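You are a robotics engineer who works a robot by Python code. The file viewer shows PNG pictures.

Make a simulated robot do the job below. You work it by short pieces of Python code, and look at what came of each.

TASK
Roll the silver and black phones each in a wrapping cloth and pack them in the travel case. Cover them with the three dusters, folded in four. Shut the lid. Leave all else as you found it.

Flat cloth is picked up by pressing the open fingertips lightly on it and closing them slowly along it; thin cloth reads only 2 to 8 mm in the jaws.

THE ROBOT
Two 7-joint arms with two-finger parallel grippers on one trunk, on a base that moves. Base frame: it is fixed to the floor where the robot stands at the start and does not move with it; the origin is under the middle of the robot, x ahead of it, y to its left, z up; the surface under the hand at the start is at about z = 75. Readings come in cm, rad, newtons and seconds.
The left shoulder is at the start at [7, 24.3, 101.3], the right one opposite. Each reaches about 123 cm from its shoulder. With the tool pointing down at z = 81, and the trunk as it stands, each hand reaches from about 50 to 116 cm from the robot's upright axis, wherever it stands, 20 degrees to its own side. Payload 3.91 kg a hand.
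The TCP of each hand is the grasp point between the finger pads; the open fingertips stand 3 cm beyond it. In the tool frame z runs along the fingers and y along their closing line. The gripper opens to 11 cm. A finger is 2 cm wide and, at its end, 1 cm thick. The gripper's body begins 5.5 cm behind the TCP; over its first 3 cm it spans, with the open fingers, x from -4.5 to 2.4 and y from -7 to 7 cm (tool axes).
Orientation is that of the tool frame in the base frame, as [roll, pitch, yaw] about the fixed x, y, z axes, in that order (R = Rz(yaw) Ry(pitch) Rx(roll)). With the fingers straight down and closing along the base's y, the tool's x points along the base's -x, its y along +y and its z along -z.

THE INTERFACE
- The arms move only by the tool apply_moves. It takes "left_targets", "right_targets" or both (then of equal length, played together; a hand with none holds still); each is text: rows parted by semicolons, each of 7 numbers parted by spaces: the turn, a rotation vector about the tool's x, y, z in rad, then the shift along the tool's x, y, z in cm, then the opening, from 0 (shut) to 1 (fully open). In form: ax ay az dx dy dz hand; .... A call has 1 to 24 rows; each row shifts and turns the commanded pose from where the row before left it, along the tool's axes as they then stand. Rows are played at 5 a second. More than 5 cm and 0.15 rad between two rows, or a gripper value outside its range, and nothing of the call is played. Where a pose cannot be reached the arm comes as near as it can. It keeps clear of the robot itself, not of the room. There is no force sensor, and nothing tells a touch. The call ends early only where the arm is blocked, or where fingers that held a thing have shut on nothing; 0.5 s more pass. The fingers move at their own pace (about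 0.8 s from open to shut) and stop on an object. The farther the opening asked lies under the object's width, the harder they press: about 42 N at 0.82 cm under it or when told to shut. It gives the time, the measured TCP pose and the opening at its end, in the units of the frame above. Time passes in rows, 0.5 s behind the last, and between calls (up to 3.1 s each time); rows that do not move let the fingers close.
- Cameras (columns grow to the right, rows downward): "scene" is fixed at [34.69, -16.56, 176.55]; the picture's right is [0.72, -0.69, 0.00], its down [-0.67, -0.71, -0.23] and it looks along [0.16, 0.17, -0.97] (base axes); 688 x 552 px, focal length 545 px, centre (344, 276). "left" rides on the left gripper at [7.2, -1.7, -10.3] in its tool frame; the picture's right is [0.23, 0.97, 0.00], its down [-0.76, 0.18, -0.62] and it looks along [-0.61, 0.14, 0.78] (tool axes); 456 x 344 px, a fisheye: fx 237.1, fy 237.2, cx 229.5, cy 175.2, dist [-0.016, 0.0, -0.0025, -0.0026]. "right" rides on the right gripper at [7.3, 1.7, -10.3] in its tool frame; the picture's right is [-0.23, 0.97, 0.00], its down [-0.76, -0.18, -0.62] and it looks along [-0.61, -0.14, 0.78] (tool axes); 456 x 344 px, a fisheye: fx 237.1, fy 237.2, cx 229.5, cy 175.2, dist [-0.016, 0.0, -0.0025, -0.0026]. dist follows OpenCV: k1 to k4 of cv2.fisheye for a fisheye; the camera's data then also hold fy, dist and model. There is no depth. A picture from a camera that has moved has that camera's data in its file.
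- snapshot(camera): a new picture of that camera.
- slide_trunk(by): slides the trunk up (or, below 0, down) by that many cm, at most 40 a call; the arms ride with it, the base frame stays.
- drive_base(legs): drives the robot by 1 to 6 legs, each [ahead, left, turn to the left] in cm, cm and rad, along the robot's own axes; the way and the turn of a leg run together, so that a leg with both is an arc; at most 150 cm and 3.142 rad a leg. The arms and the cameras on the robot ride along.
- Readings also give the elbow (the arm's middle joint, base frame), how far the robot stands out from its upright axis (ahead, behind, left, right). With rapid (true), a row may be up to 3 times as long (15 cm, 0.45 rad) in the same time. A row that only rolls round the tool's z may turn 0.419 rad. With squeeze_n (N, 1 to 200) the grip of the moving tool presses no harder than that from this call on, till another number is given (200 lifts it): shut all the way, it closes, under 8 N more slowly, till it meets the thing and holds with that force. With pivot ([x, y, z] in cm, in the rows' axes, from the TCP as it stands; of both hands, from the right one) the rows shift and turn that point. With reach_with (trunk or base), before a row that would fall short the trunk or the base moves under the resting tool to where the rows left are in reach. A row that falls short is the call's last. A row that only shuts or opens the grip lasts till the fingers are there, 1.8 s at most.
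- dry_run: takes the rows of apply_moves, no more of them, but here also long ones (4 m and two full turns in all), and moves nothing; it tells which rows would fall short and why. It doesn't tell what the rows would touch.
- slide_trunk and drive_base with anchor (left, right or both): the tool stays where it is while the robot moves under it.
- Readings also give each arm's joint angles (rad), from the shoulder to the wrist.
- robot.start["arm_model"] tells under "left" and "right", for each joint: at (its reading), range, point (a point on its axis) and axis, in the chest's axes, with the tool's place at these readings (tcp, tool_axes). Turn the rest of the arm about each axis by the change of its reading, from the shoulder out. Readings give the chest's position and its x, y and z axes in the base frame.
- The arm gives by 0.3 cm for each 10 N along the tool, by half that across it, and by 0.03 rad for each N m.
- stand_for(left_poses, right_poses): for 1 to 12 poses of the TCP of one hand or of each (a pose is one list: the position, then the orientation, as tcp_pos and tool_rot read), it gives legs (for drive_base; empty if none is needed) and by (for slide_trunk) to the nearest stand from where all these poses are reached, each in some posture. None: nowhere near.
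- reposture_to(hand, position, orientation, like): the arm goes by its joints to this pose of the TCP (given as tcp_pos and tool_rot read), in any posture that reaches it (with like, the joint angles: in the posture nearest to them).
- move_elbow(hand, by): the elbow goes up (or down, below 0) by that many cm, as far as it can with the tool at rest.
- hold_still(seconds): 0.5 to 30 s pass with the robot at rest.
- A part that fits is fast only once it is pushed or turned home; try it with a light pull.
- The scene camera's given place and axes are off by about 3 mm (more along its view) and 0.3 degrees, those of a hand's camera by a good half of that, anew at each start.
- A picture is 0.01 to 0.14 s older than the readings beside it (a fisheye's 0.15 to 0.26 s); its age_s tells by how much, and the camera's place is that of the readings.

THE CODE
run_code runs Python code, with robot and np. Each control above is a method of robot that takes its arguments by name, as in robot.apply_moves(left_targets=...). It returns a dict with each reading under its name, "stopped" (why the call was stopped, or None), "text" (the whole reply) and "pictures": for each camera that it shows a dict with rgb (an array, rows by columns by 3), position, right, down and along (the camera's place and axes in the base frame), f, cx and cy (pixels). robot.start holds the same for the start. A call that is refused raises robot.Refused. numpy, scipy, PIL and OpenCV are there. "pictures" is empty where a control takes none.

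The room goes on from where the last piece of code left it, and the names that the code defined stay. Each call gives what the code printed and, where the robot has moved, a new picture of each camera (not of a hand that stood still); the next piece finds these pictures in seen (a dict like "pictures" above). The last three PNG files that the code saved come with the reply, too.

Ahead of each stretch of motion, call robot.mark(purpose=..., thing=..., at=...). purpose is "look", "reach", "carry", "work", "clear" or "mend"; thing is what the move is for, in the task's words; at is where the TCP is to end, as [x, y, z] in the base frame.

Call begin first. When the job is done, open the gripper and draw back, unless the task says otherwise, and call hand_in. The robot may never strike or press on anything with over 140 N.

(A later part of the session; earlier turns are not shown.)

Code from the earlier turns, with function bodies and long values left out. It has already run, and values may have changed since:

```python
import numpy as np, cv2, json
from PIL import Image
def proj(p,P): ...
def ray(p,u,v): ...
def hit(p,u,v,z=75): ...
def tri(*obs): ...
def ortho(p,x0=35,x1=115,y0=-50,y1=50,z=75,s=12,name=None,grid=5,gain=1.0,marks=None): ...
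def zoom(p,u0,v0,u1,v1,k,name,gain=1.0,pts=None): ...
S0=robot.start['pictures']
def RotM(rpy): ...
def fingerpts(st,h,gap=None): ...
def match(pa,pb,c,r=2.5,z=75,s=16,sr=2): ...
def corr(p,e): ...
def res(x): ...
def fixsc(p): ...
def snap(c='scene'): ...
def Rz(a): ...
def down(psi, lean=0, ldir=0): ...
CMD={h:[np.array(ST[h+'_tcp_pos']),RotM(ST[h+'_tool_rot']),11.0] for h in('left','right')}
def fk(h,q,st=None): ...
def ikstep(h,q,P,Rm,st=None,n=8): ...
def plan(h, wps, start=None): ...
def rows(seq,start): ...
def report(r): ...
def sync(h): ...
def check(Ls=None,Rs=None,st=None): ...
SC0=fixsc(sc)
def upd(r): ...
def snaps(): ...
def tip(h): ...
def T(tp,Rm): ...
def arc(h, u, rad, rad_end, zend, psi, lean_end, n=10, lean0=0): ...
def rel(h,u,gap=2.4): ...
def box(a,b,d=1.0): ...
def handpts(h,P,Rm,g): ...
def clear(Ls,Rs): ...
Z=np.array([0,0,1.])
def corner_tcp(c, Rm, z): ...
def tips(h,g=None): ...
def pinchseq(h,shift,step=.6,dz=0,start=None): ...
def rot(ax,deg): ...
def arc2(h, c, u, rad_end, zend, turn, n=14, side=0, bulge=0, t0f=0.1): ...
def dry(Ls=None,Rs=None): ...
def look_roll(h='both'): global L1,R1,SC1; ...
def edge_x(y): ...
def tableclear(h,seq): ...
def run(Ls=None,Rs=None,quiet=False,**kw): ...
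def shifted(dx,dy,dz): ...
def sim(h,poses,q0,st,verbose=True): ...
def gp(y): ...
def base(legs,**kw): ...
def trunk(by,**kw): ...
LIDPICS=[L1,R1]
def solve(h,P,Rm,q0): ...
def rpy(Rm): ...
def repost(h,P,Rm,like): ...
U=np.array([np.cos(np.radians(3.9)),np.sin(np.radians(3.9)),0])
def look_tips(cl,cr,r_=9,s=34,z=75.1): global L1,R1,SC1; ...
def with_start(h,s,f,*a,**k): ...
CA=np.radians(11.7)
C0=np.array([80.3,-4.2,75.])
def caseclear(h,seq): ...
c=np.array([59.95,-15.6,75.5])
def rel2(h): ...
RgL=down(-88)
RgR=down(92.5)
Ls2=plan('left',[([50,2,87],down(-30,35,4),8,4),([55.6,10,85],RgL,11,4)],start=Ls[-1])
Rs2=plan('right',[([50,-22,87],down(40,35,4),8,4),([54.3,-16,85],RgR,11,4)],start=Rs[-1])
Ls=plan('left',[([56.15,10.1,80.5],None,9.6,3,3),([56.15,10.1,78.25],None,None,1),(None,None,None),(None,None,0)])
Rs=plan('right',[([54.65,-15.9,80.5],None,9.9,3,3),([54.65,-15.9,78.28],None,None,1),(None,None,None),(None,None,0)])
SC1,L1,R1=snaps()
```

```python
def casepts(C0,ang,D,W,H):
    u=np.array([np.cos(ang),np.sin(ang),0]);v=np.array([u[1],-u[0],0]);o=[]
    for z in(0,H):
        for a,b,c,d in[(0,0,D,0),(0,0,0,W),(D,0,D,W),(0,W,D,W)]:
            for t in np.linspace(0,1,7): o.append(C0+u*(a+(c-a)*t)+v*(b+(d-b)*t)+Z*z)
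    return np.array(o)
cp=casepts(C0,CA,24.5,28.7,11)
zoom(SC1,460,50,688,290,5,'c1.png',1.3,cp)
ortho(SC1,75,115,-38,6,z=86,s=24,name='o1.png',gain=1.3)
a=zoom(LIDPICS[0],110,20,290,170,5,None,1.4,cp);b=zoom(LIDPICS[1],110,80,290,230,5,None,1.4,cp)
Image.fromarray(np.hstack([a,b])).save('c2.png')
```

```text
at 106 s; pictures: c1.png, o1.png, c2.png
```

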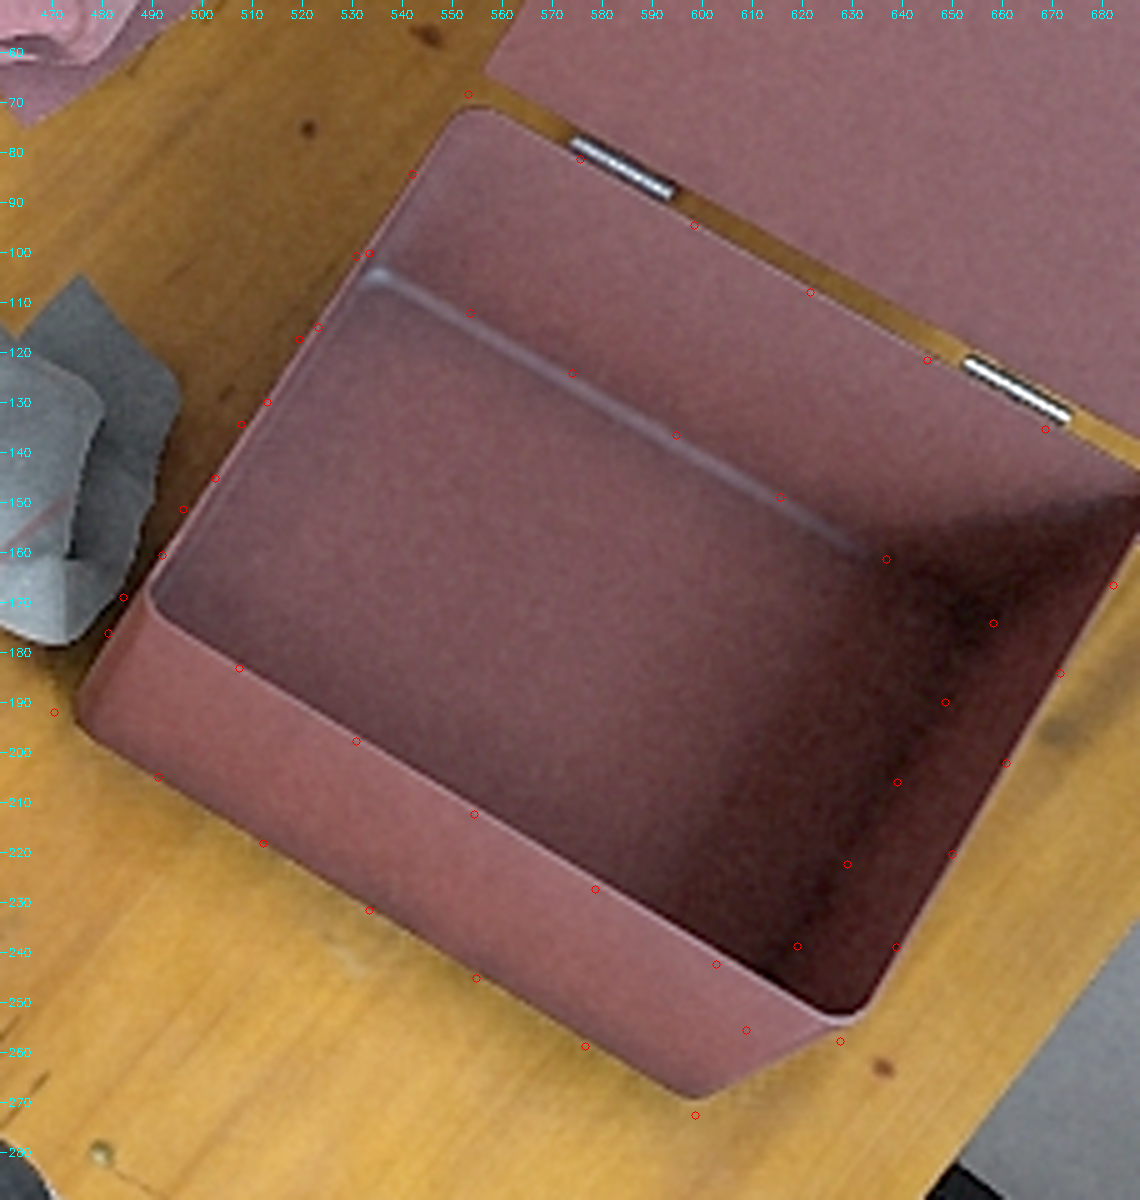

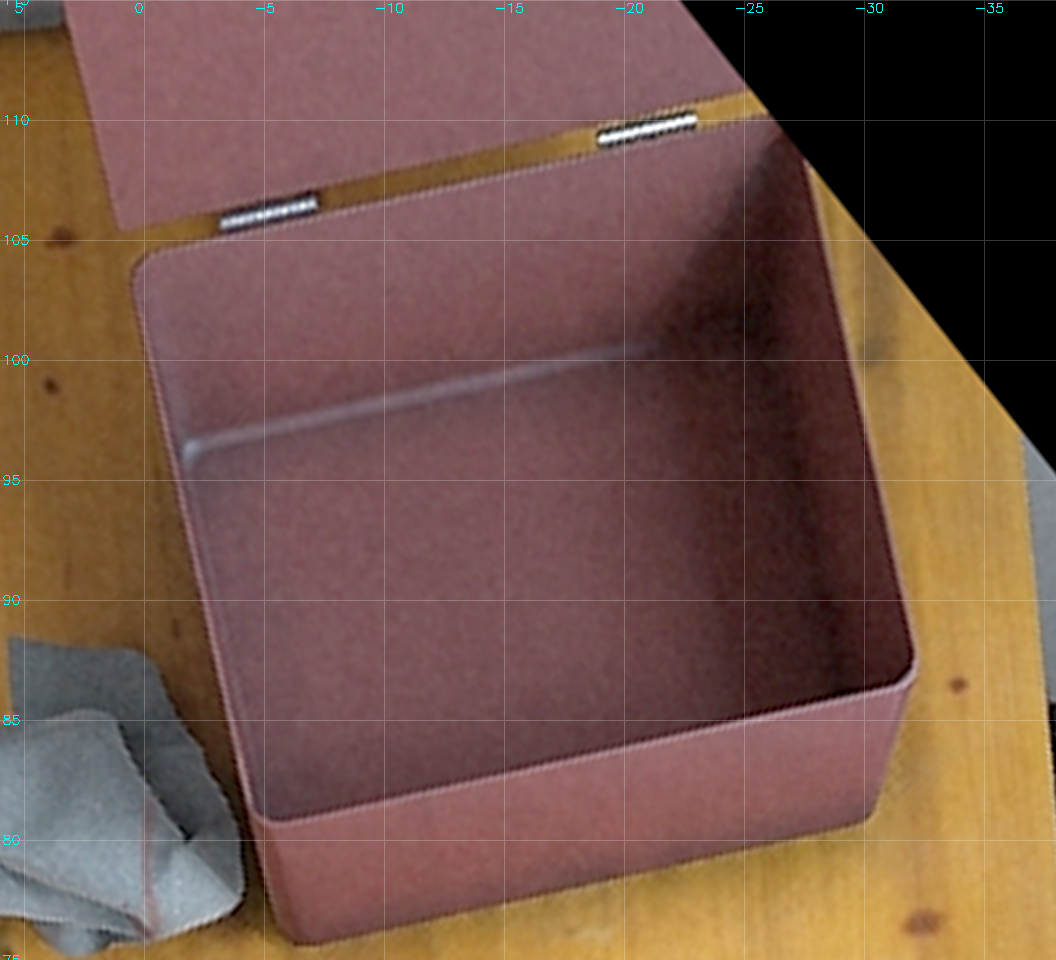

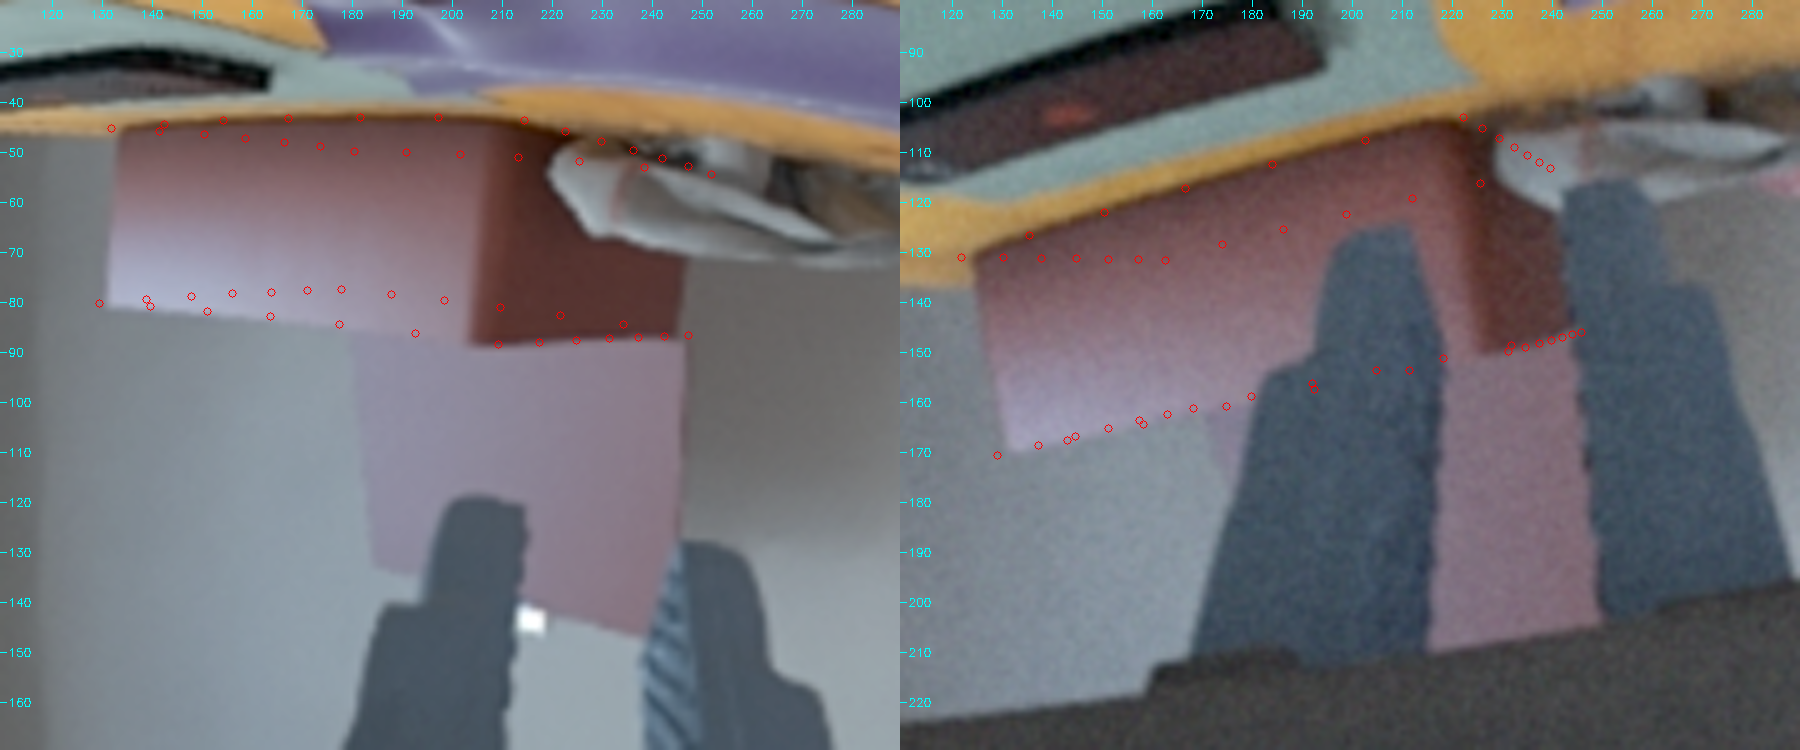

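```python
CA=np.radians(12.1);CU=np.array([np.cos(CA),np.sin(CA),0]);CV=np.array([-CU[1],CU[0],0]);C0=np.array([80.3,-4.3,75.]);CD,CW,CH=24.4,28.4,11.1
def cpos(a,b,z): return C0+CU*a-CV*b+Z*(z-75)
def cab(P): P=np.array(P)-C0;return np.stack([P@CU,-(P@CV),P@Z+75],-1)
d=ray(LIDPICS[0],184,133.5);o=LIDPICS[0]['position'];t=(CW-cab(o)[1])/(-(d@CV));print('lid corner',cab(o+d*t))
def wallclear(h,seq):
    m=99
    for s in seq:
        q=cab(handpts(h,*s));a,b,z=q.T
        out=np.hypot(np.maximum(0,np.maximum(-a,a-CD)),np.maximum(0,np.maximum(-b,b-CW)))
        ins=np.minimum(np.minimum(a,CD-a),np.minimum(b,CW-b))-.3
        dd=np.where(out>0,out,ins);d=np.where(z>75+CH,np.hypot(np.maximum(dd,0),z-75-CH),dd);m=min(m,d.min())
    return round(m,2)
robot.mark(purpose='carry',thing='the rolled phones to the travel case',at=cpos(12.2,19.6,78.8).round(1).tolist())
Ls=plan('left',[([56.15,10.1,80],None,0,1),([57,10,87],None,0,3)])
Rs=plan('right',[([54.65,-15.9,80],None,0,1),([56,-16.5,87],None,0,3)])
r=run(Ls,Rs)
```

```text
lid corner [ 30.82813314  28.4        110.19348967]
t 108.1 stop None
 l [56.88, 9.96, 87.22] err [-0.12 -0.04  0.22] 0.003 gap 7.17 q [1.54, 0.77, -1.99, 2.02, 1.33, -1.18, -0.23] elb [40.1, 53.3, 126.4]
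 r [55.94, -16.56, 87.08] err [-0.06 -0.06  0.08] 0.004 gap 8.29 q [1.64, 0.63, -2.12, 2.02, 1.38, -1.09, -0.19] elb [44.7, -59.5, 130.5]
at 108 s; pictures: scene, right, left
```

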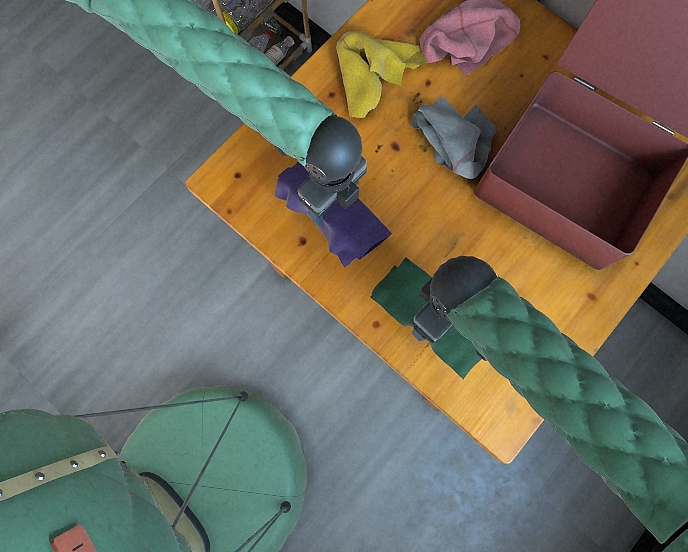

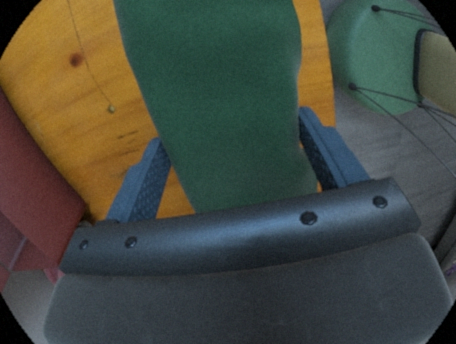

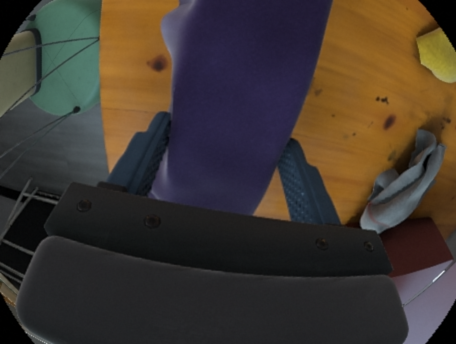

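```python
r=base([[12,2,0]])
Rc=down(12.1)
pg=cpos(12.2,19.9,78.8);pp=cpos(12.2,9.0,78.8)
Rs=plan('right',[([76,-18,94],down(62),0,4),([pg[0],pg[1],93.5],Rc,0,3.5)])
Ls=plan('left',[([80,10,95],down(-25),0,4,len(Rs))])
clear(Ls,Rs);print(wallclear('right',Rs),wallclear('right',[(pg,Rc,9.8)]),wallclear('left',[(pp,Rc,8.6)]));check(Ls,Rs)
if dry(Ls,Rs):
    r=run(Ls,Rs)
    SC1,L1,R1=snaps()
    zoom(R1,0,0,456,230,3,'c1.png',1.5,casepts(C0,CA,CD,CW,CH))
```

```text
None [4.03, -4.34, -0.007]
t 113.3 stop None
 l [68.95, 11.92, 87.3] err [0. 0. 0.] 0.000 gap 7.17 q [1.54, 0.77, -1.99, 2.02, 1.33, -1.18, -0.22] elb [52.3, 55.3, 126.4]
 r [67.96, -14.62, 87.13] err [0. 0. 0.] 0.000 gap 8.32 q [1.64, 0.63, -2.12, 2.02, 1.38, -1.09, -0.19] elb [56.79, -57.6, 130.5]
hand-hand 16.1 at 0 of 11 min z [85.   85.84]
4.69 1.7 2.69
left 11 margin [1.4  1.08 0.59 0.53 1.36 0.72 2.32] end [ 1.57  0.68 -1.86  1.79  1.5  -1.29  0.68] elbow [ 56.  51. 128.]
right 11 margin [1.27 0.9  0.47 0.54 1.14 0.81 2.44] end [ 1.62  0.5  -1.99  1.31  1.72 -1.2   0.56] elbow [ 61. -51. 130.]
every row is in reach
t 116.8 stop None
 l [80.13, 10.02, 94.84] err [ 0.13  0.02 -0.16] 0.005 gap 7.17 q [1.58, 0.69, -1.86, 1.82, 1.5, -1.29, 0.69] elb [55.1, 51.9, 128.6]
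 r [96.56, -21.14, 93.4] err [ 0.16  0.06 -0.1 ] 0.003 gap 8.32 q [1.64, 0.51, -2.0, 1.35, 1.71, -1.19, 0.59] elb [59.9, -52.1, 131.0]
at 117 s; pictures: scene, right, left, c1.png
```

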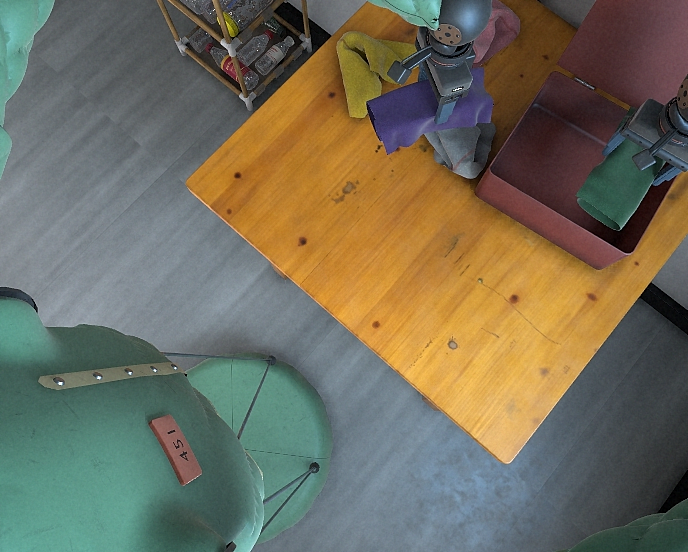

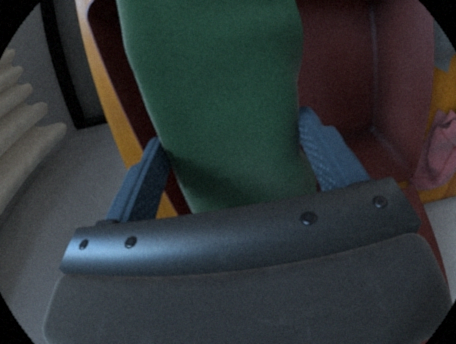

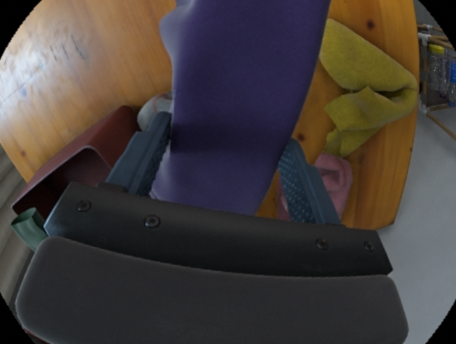

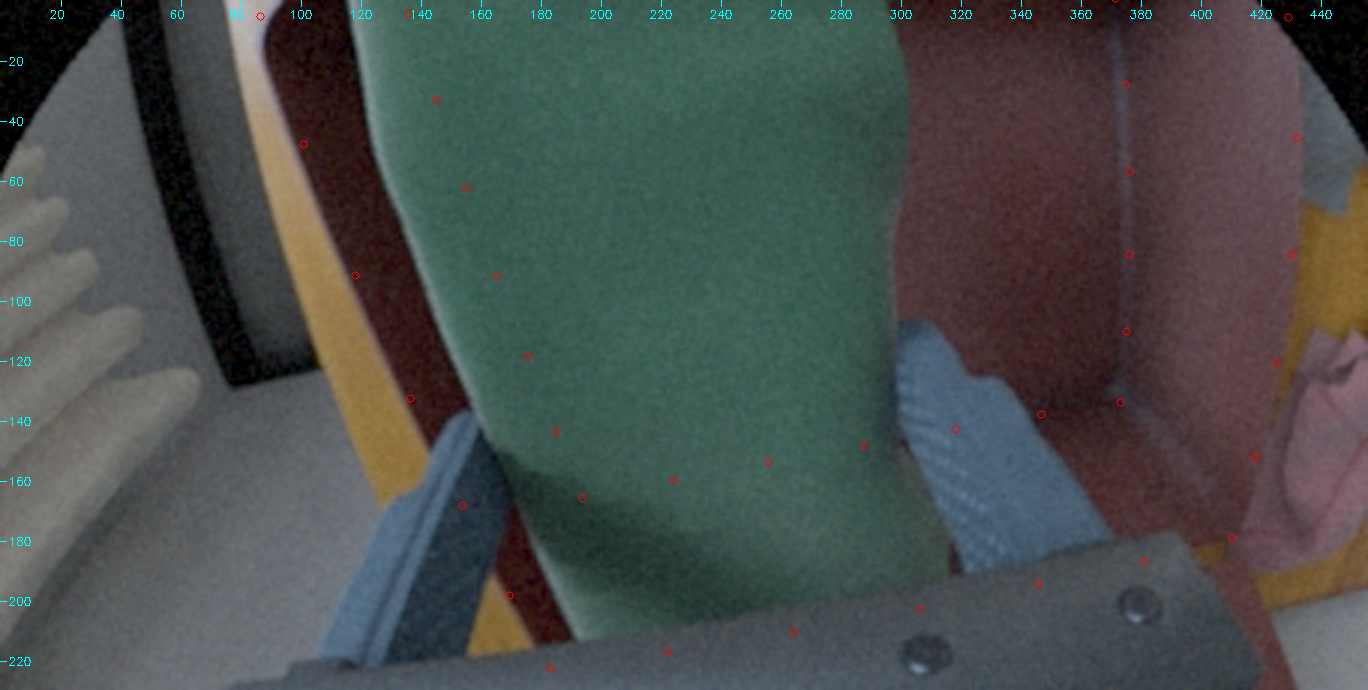

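```python
pg=cpos(12.0,19.9,78.95)
Rs=plan('right',[(pg+Z*1.5,None,0,3),(pg,None,0,.8)])
r=run(None,Rs)
SC1=snap();zoom(SC1,480,60,688,290,5,'c1.png',1.5)
```

```text
t 118.8 stop None
 l [80.11, 10.09, 94.88] err [ 0.11  0.09 -0.12] 0.005 gap 7.17 q [1.58, 0.69, -1.86, 1.82, 1.5, -1.29, 0.69] elb [55.1, 51.9, 128.7]
 r [96.37, -21.14, 79.09] err [0.17 0.1  0.14] 0.007 gap 8.32 q [1.47, 0.45, -2.02, 1.22, 1.66, -1.06, 0.55] elb [60.8, -49.0, 122.7]
at 119 s; pictures: scene, right, c1.png
```

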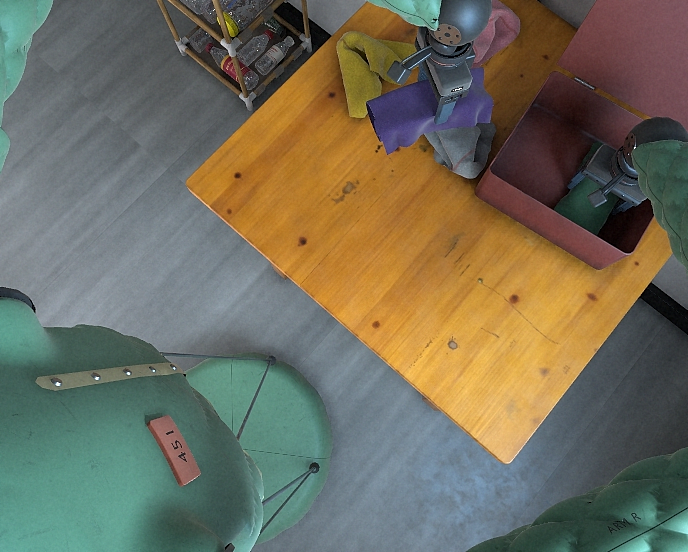

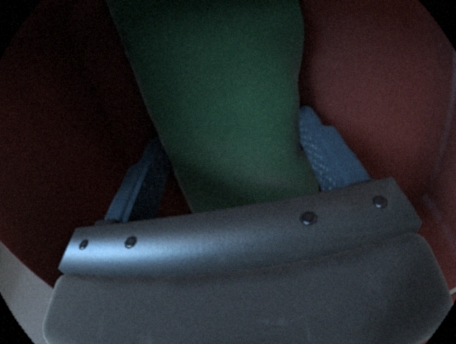

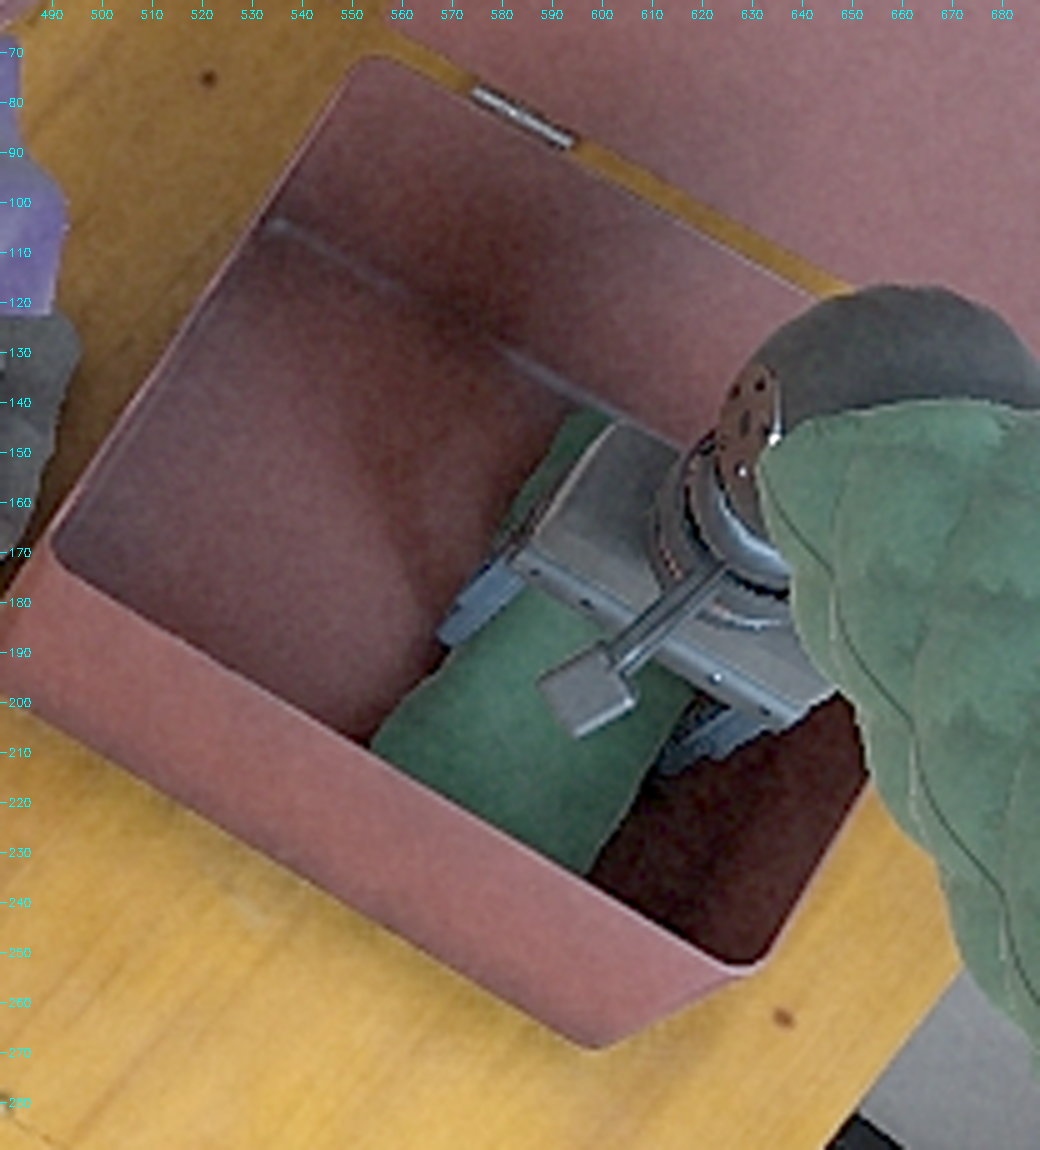

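```python
robot.mark(purpose='clear',thing='rolled black phone',at=[74,-27,96])
Rs=plan('right',[(CMD['right'][0]+Z*.15,None,9.6,1,2),(pg+Z*3,None,None,2),(pg+Z*14,None,None,4.5)])
r=run(None,Rs,squeeze_n=20,quiet=True)
robot.mark(purpose='carry',thing='rolled silver phone into the travel case',at=cpos(12.2,9.7,79).round(1).tolist())
Rs=plan('right',[([72,-27,96],down(20),4,4)])
pp=cpos(12.0,9.7,79.15)
Ls=plan('left',[(cpos(11,3,94.5),down(5),0,3.5),(cpos(12,7.2,92),Rc,0,3),(cpos(12,7.3,82.3),None,0,3),(cpos(12,8.9,80.3),None,0,1.3),(pp,None,0,.8)])
clear(Ls,Rs);print(wallclear('left',Ls));check(Ls,Rs)
if dry(Ls,Rs):
    r=run(Ls,Rs)
    SC1=snap();zoom(SC1,460,40,688,290,4,'c1.png',1.5)
```

```text
hand-hand 10.6 at 5 of 16 min z [76.15 90.39]
2.2
left 16 margin [1.4  0.55 0.71 0.78 1.29 0.69 1.78] end [ 1.35  0.14 -1.85  1.06  1.52 -1.2   1.16] elbow [ 64.  24. 117.]
right 7 margin [1.21 0.96 0.46 0.5  1.17 0.83 2.22] end [ 1.76  0.85 -2.1   2.01  1.52 -1.17  0.79] elbow [ 49. -67. 135.]
every row is in reach
t 125.5 stop None
 l [94.2, -11.22, 79.07] err [ 0.13  0.05 -0.08] 0.005 gap 7.17 q [1.36, 0.16, -1.84, 1.09, 1.52, -1.2, 1.18] elb [63.7, 25.3, 117.1]
 r [72.13, -27.01, 96.0] err [ 0.13 -0.01  0.  ] 0.004 gap 4.0 q [1.77, 0.86, -2.09, 2.03, 1.52, -1.18, 0.8] elb [48.5, -67.2, 135.0]
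at 125 s; pictures: scene, right, left, c1.png
```

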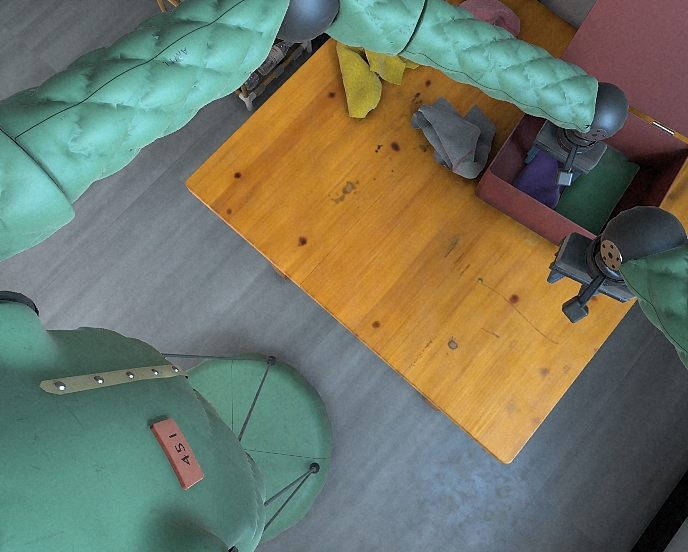

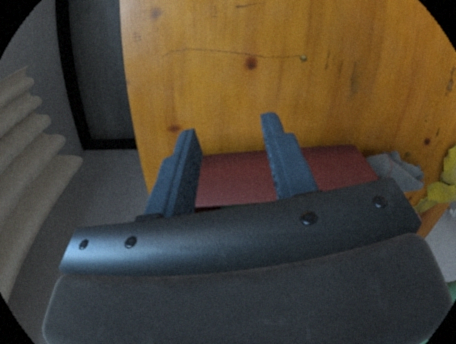

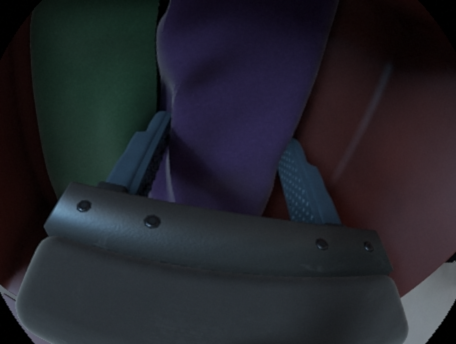

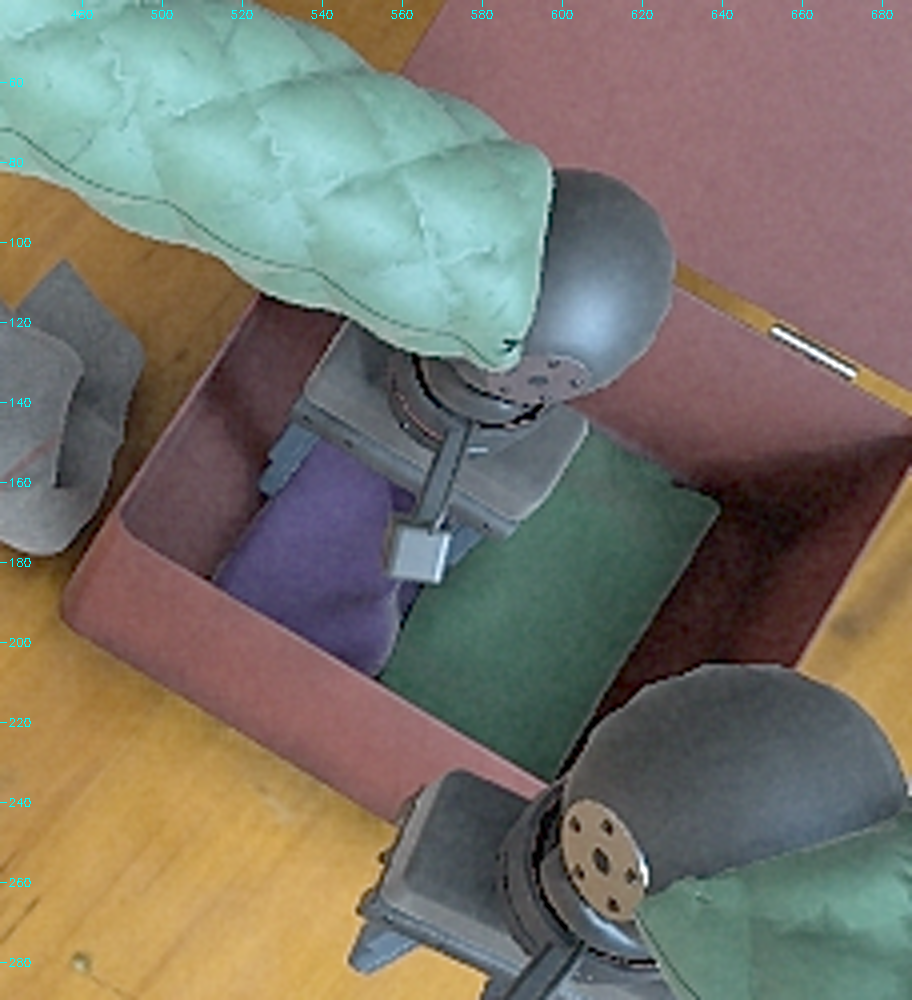

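```python
robot.mark(purpose='clear',thing='rolled silver phone',at=cpos(12,9.7,92).round(1).tolist())
Ls=plan('left',[(pp-Z*.12,None,0),(None,None,8.4,1,2),(pp+Z*3,None,None,2),(pp+Z*13,None,None,4.5)])
r=run(Ls,None,quiet=True)
LCASE=snap('left')
robot.mark(purpose='reach',thing='grey duster',at=[87,9,90])
Ls=plan('left',[([90,0,93],None,6,4),([86,9,90],down(5),5,4)])
r=run(Ls,None)
SC1,L1,R1=snaps()
Image.fromarray(np.hstack([zoom(LCASE,60,0,400,230,2.5,None,1.8),zoom(SC1,470,60,688,290,2.5,None,1.5)])).save('c2.png')
ortho(L1,76,102,-8,22,z=75.3,s=36,name='o1.png',gain=1.4)
zoom(L1,60,0,400,230,4,'c1.png',1.4)
```

```text
t 129.7 stop None
 l [86.12, 9.09, 89.91] err [ 0.12  0.09 -0.09] 0.006 gap 5.17 q [1.51, 0.61, -1.85, 1.62, 1.5, -1.25, 1.12] elb [57.5, 48.0, 125.4]
 r [72.21, -26.94, 95.96] err [ 0.21  0.06 -0.04] 0.003 gap 4.0 q [1.77, 0.86, -2.09, 2.02, 1.52, -1.18, 0.79] elb [48.5, -67.3, 134.8]
at 130 s; pictures: scene, left, c2.png, o1.png, c1.png
```

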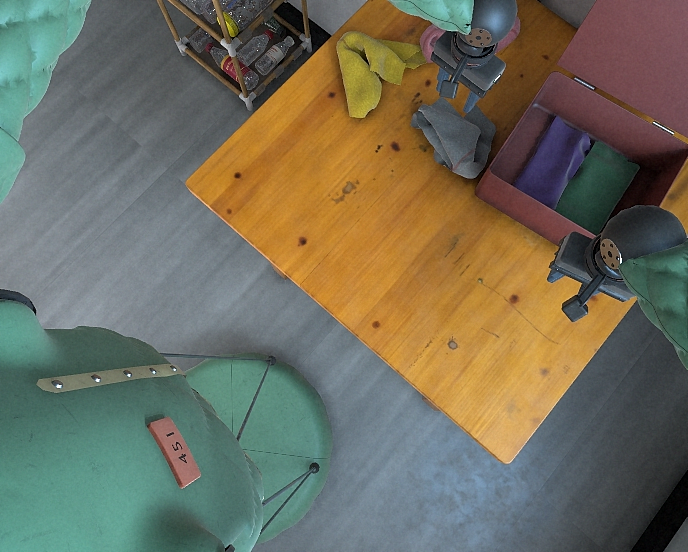

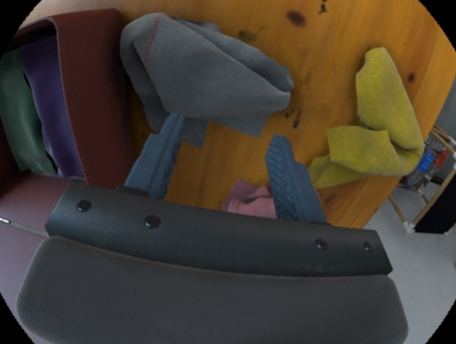

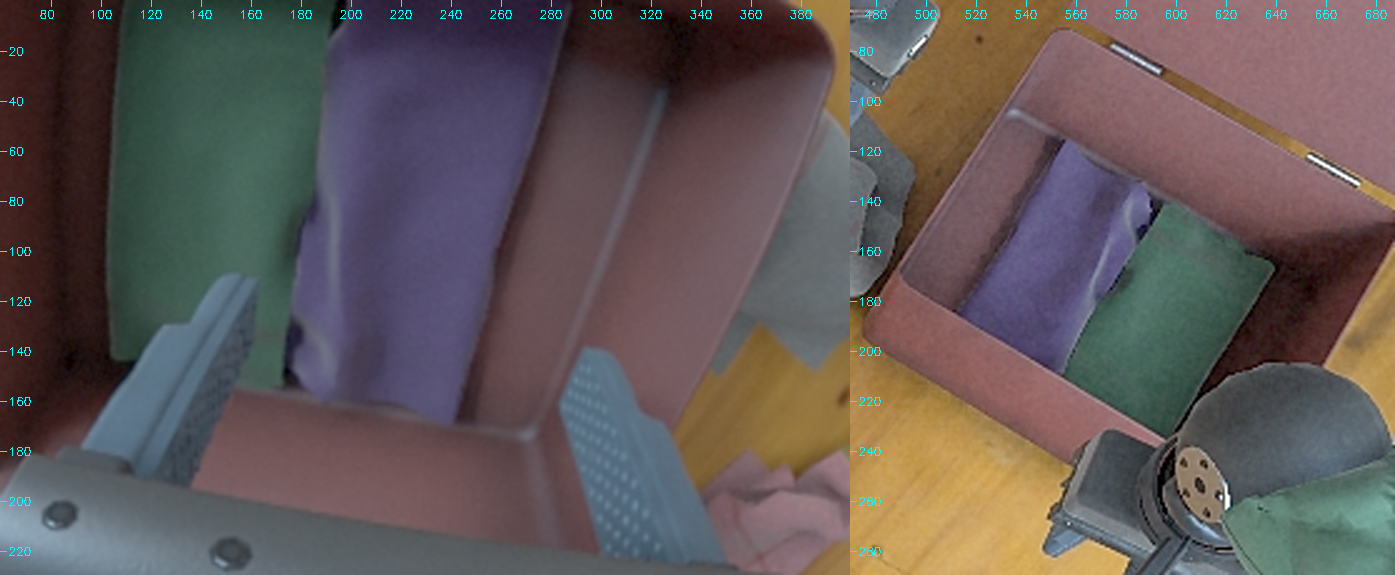

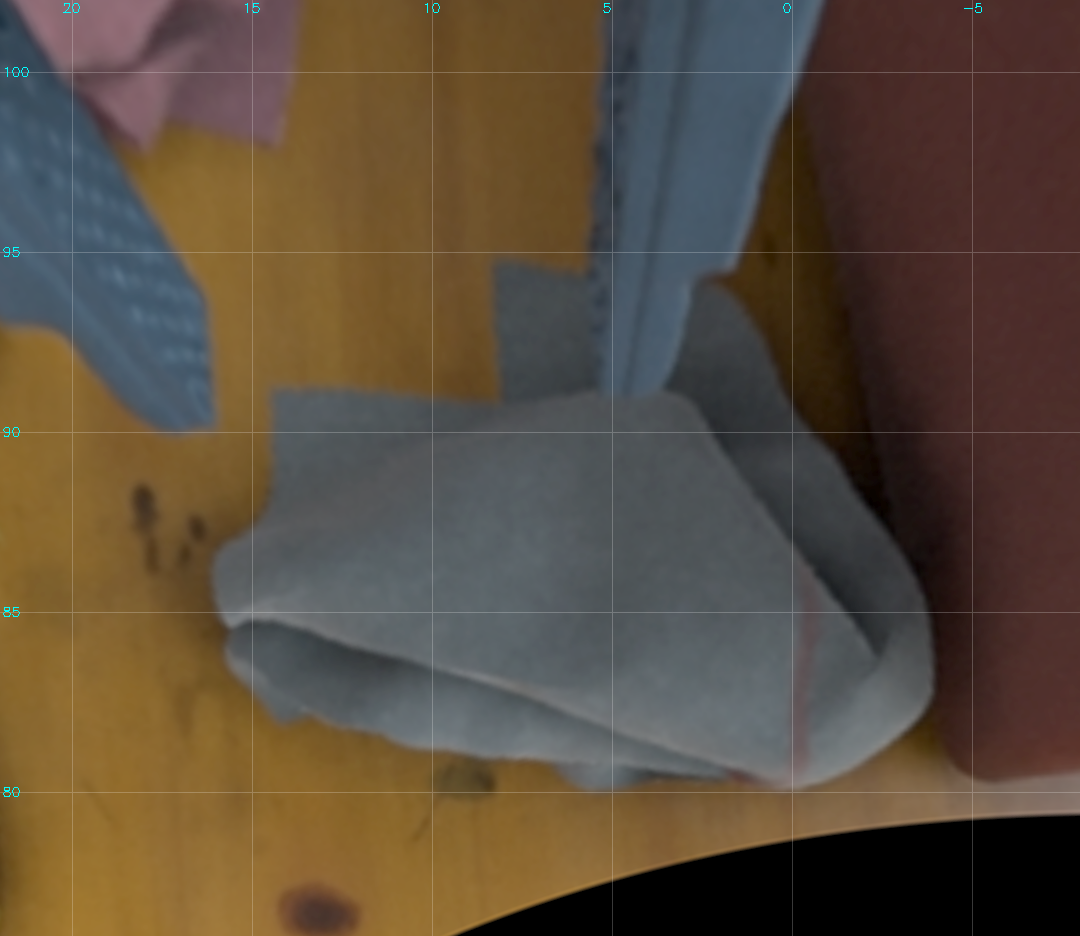

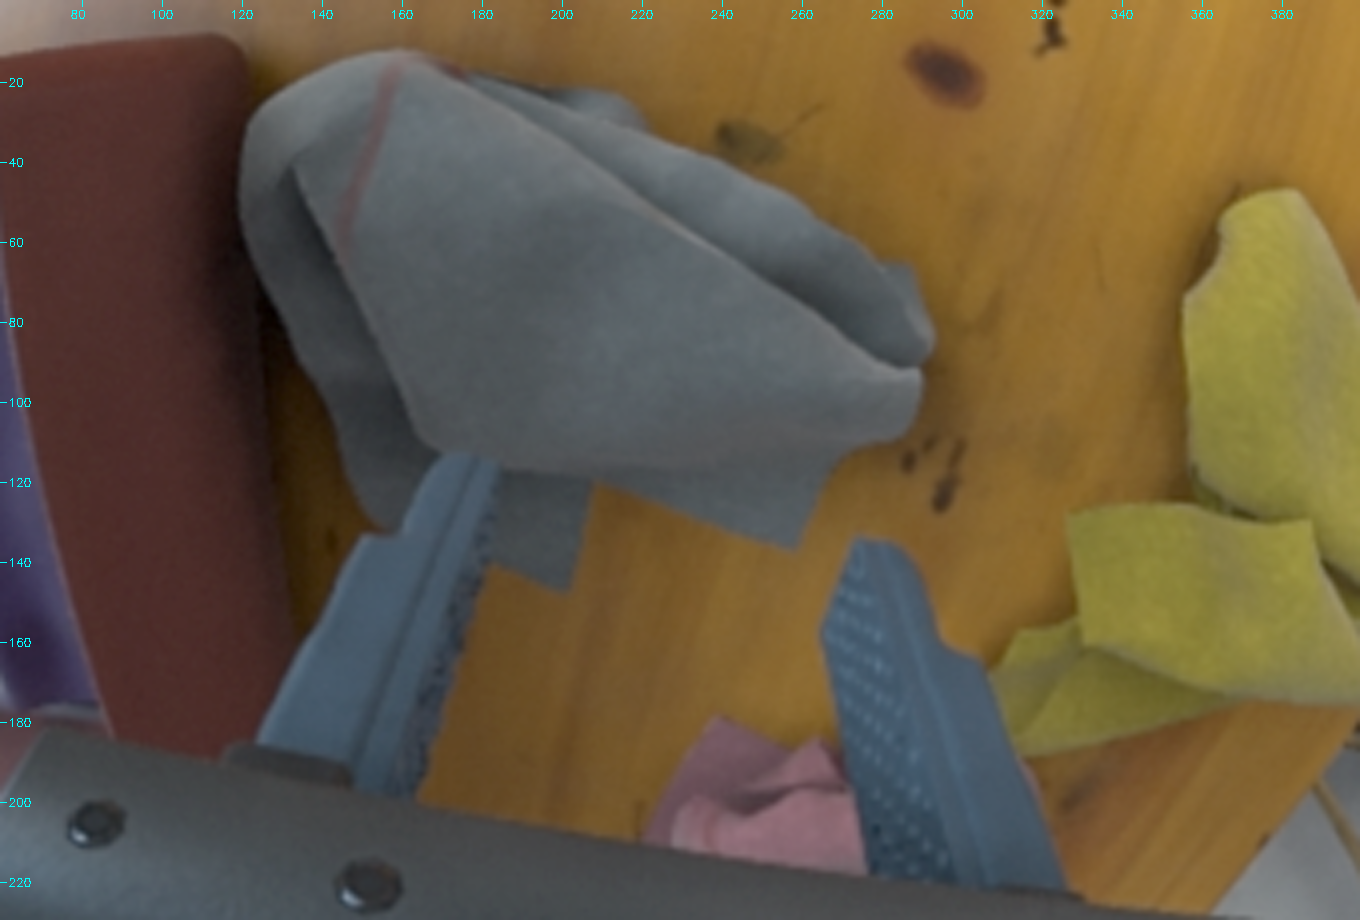

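```python
LG=L1
Image.fromarray(np.hstack([zoom(SC0,400,85,505,190,8,None,1.4),zoom(S0['left'],10,55,160,170,7.3,None,1.5)[:839][:840]]) if False else zoom(SC0,400,85,505,190,9,None,1.4)).save('c1.png')
for nm,a,b in[('A',(442,96.3),(258.5,136.5)),('B',(475,104.3),(202,147)),('fold',(479.5,130),(166,111)),('apex',(452,168.5),(160,12.5))]:
    print(nm,tri((SC0,*a),(LG,*b)))
zoom(LG,170,80,310,170,9,'c2.png',1.3)
```

```text
A (array([90.59287582, 14.0397281 , 76.30350721]), [np.float64(0.09), np.float64(0.09)])
B (array([94.76212963,  8.3421186 , 75.16005594]), [np.float64(0.05), np.float64(0.05)])
fold (array([90.15482846,  3.35060519, 77.1747747 ]), [np.float64(0.0), np.float64(0.0)])
apex (array([79.82012867,  1.00639101, 78.55524072]), [np.float64(0.23), np.float64(0.23)])
at 130 s; pictures: c1.png, c2.png
```

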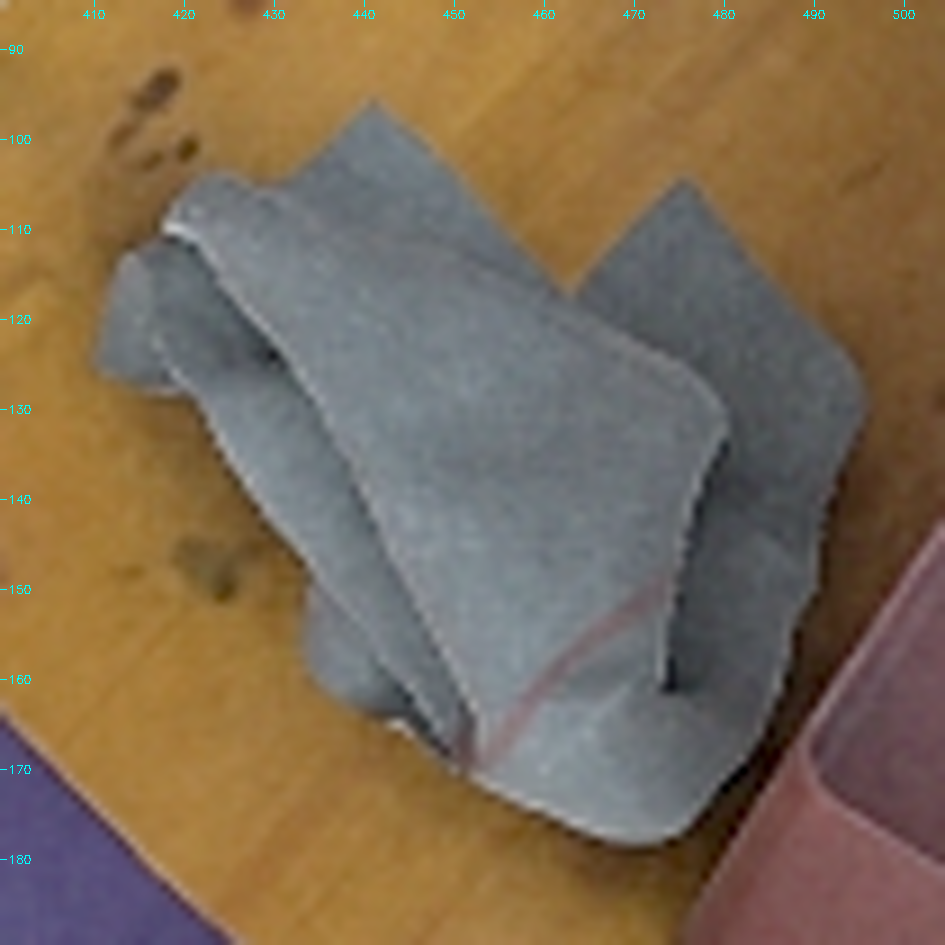

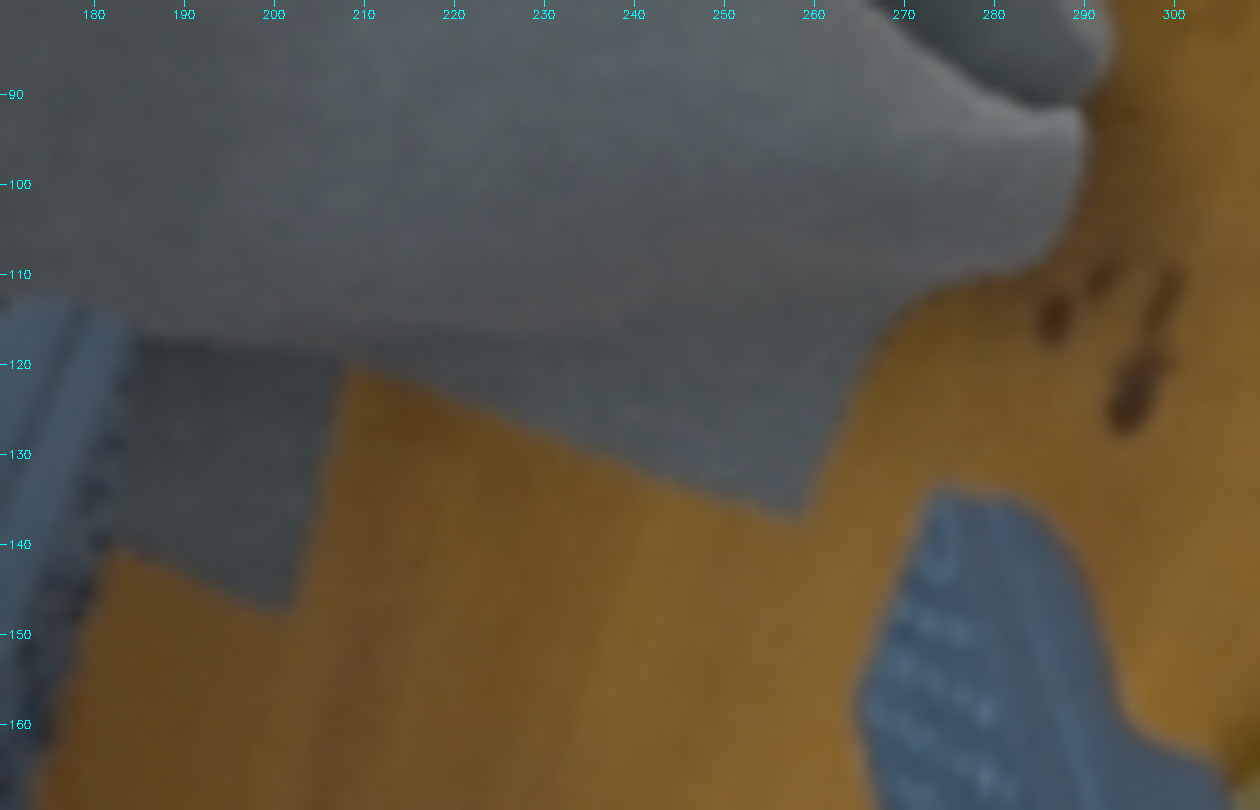

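```python
robot.mark(purpose='reach',thing='corner of the grey duster',at=[90.3,11.2,78.4])
Rp=down(-2,30,178)
pa=corner_tcp([89.7,11.15],Rp,75.25)
Ls=plan('left',[(pa+[0,0,4.5],Rp,4.1,3),(pa+Z*2.2,None,None,2)])
print(wallclear('left',Ls+[(pa,Rp,4.1)]));check(Ls,None)
if dry(Ls,None):
    r=run(Ls,None,squeeze_n=30);L1=snap('left')
    a=ortho(L1,82,100,2,20,z=76.3,s=36,marks=tips('left'),gain=1.5);b=zoom(L1,140,50,320,212,4,None,1.5)
    Image.fromarray(np.hstack([a,b])).save('c1.png')
```

```text
5.25
left 6 margin [1.49 0.77 0.72 0.98 0.98 0.4  2.03] end [ 1.35  0.37 -1.84  1.02  1.88 -1.59  0.58] elbow [ 62.  36. 117.]
every row is in reach
t 131.2 stop None
 l [90.53, 11.17, 80.41] err [ 0.15  0.04 -0.11] 0.005 gap 4.07 q [1.36, 0.39, -1.84, 1.05, 1.88, -1.59, 0.59] elb [61.2, 37.3, 117.5]
 r [72.19, -26.97, 95.98] err [ 0.19  0.03 -0.02] 0.004 gap 4.0 q [1.77, 0.86, -2.09, 2.03, 1.52, -1.18, 0.8] elb [48.5, -67.3, 134.9]
at 131 s; pictures: scene, left, c1.png
```

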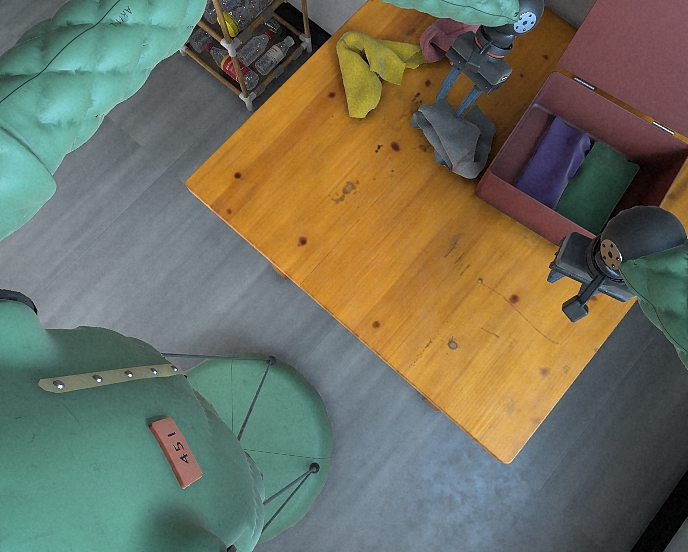

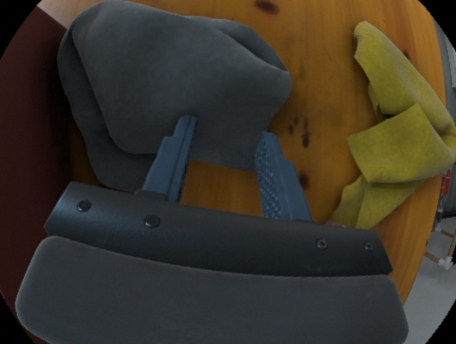

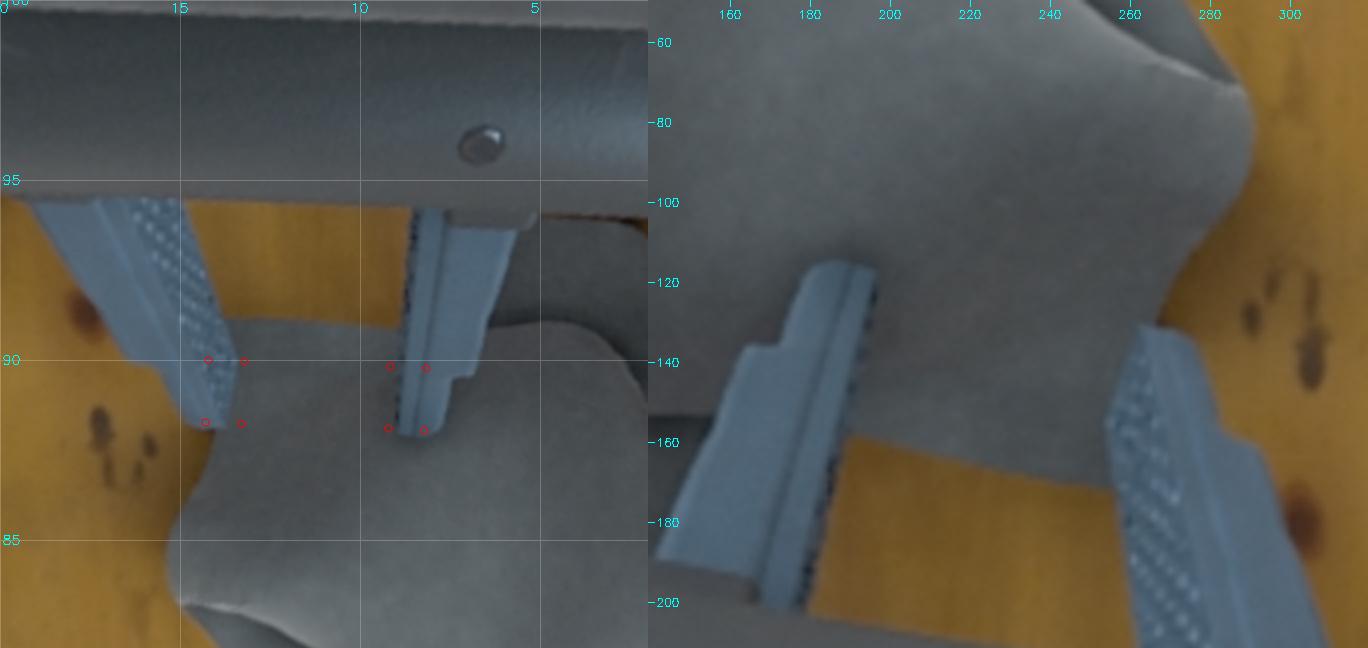

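```python
pa2=pa+[.2,0,-.12]
Ls=plan('left',[(pa2+Z*.6,None,None,1.5),(pa2,None,None,.6),(None,None,None)])
r=run(Ls,None)
Ls=pinchseq('left',[0,-1.2,0]);r=run(Ls,None)
L1=snap('left');zoom(L1,100,20,360,212,4,'c1.png',1.5)
```

```text
t 132.2 stop None
 l [90.75, 11.17, 78.27] err [0.17 0.04 0.07] 0.004 gap 4.07 q [1.33, 0.37, -1.84, 1.01, 1.86, -1.58, 0.57] elb [61.2, 36.4, 116.0]
 r [72.18, -26.97, 95.98] err [ 0.18  0.03 -0.02] 0.004 gap 4.0 q [1.77, 0.86, -2.09, 2.03, 1.52, -1.18, 0.8] elb [48.5, -67.3, 134.9]
t 134.3 stop None
 l [90.8, 9.97, 78.27] err [0.22 0.04 0.07] 0.007 gap 0.22 q [1.33, 0.35, -1.83, 1.0, 1.86, -1.59, 0.58] elb [61.4, 35.5, 115.8]
 r [72.21, -26.98, 95.95] err [ 0.21  0.02 -0.05] 0.004 gap 4.0 q [1.77, 0.86, -2.09, 2.03, 1.52, -1.18, 0.79] elb [48.5, -67.2, 134.9]
at 134 s; pictures: scene, left, c1.png
```

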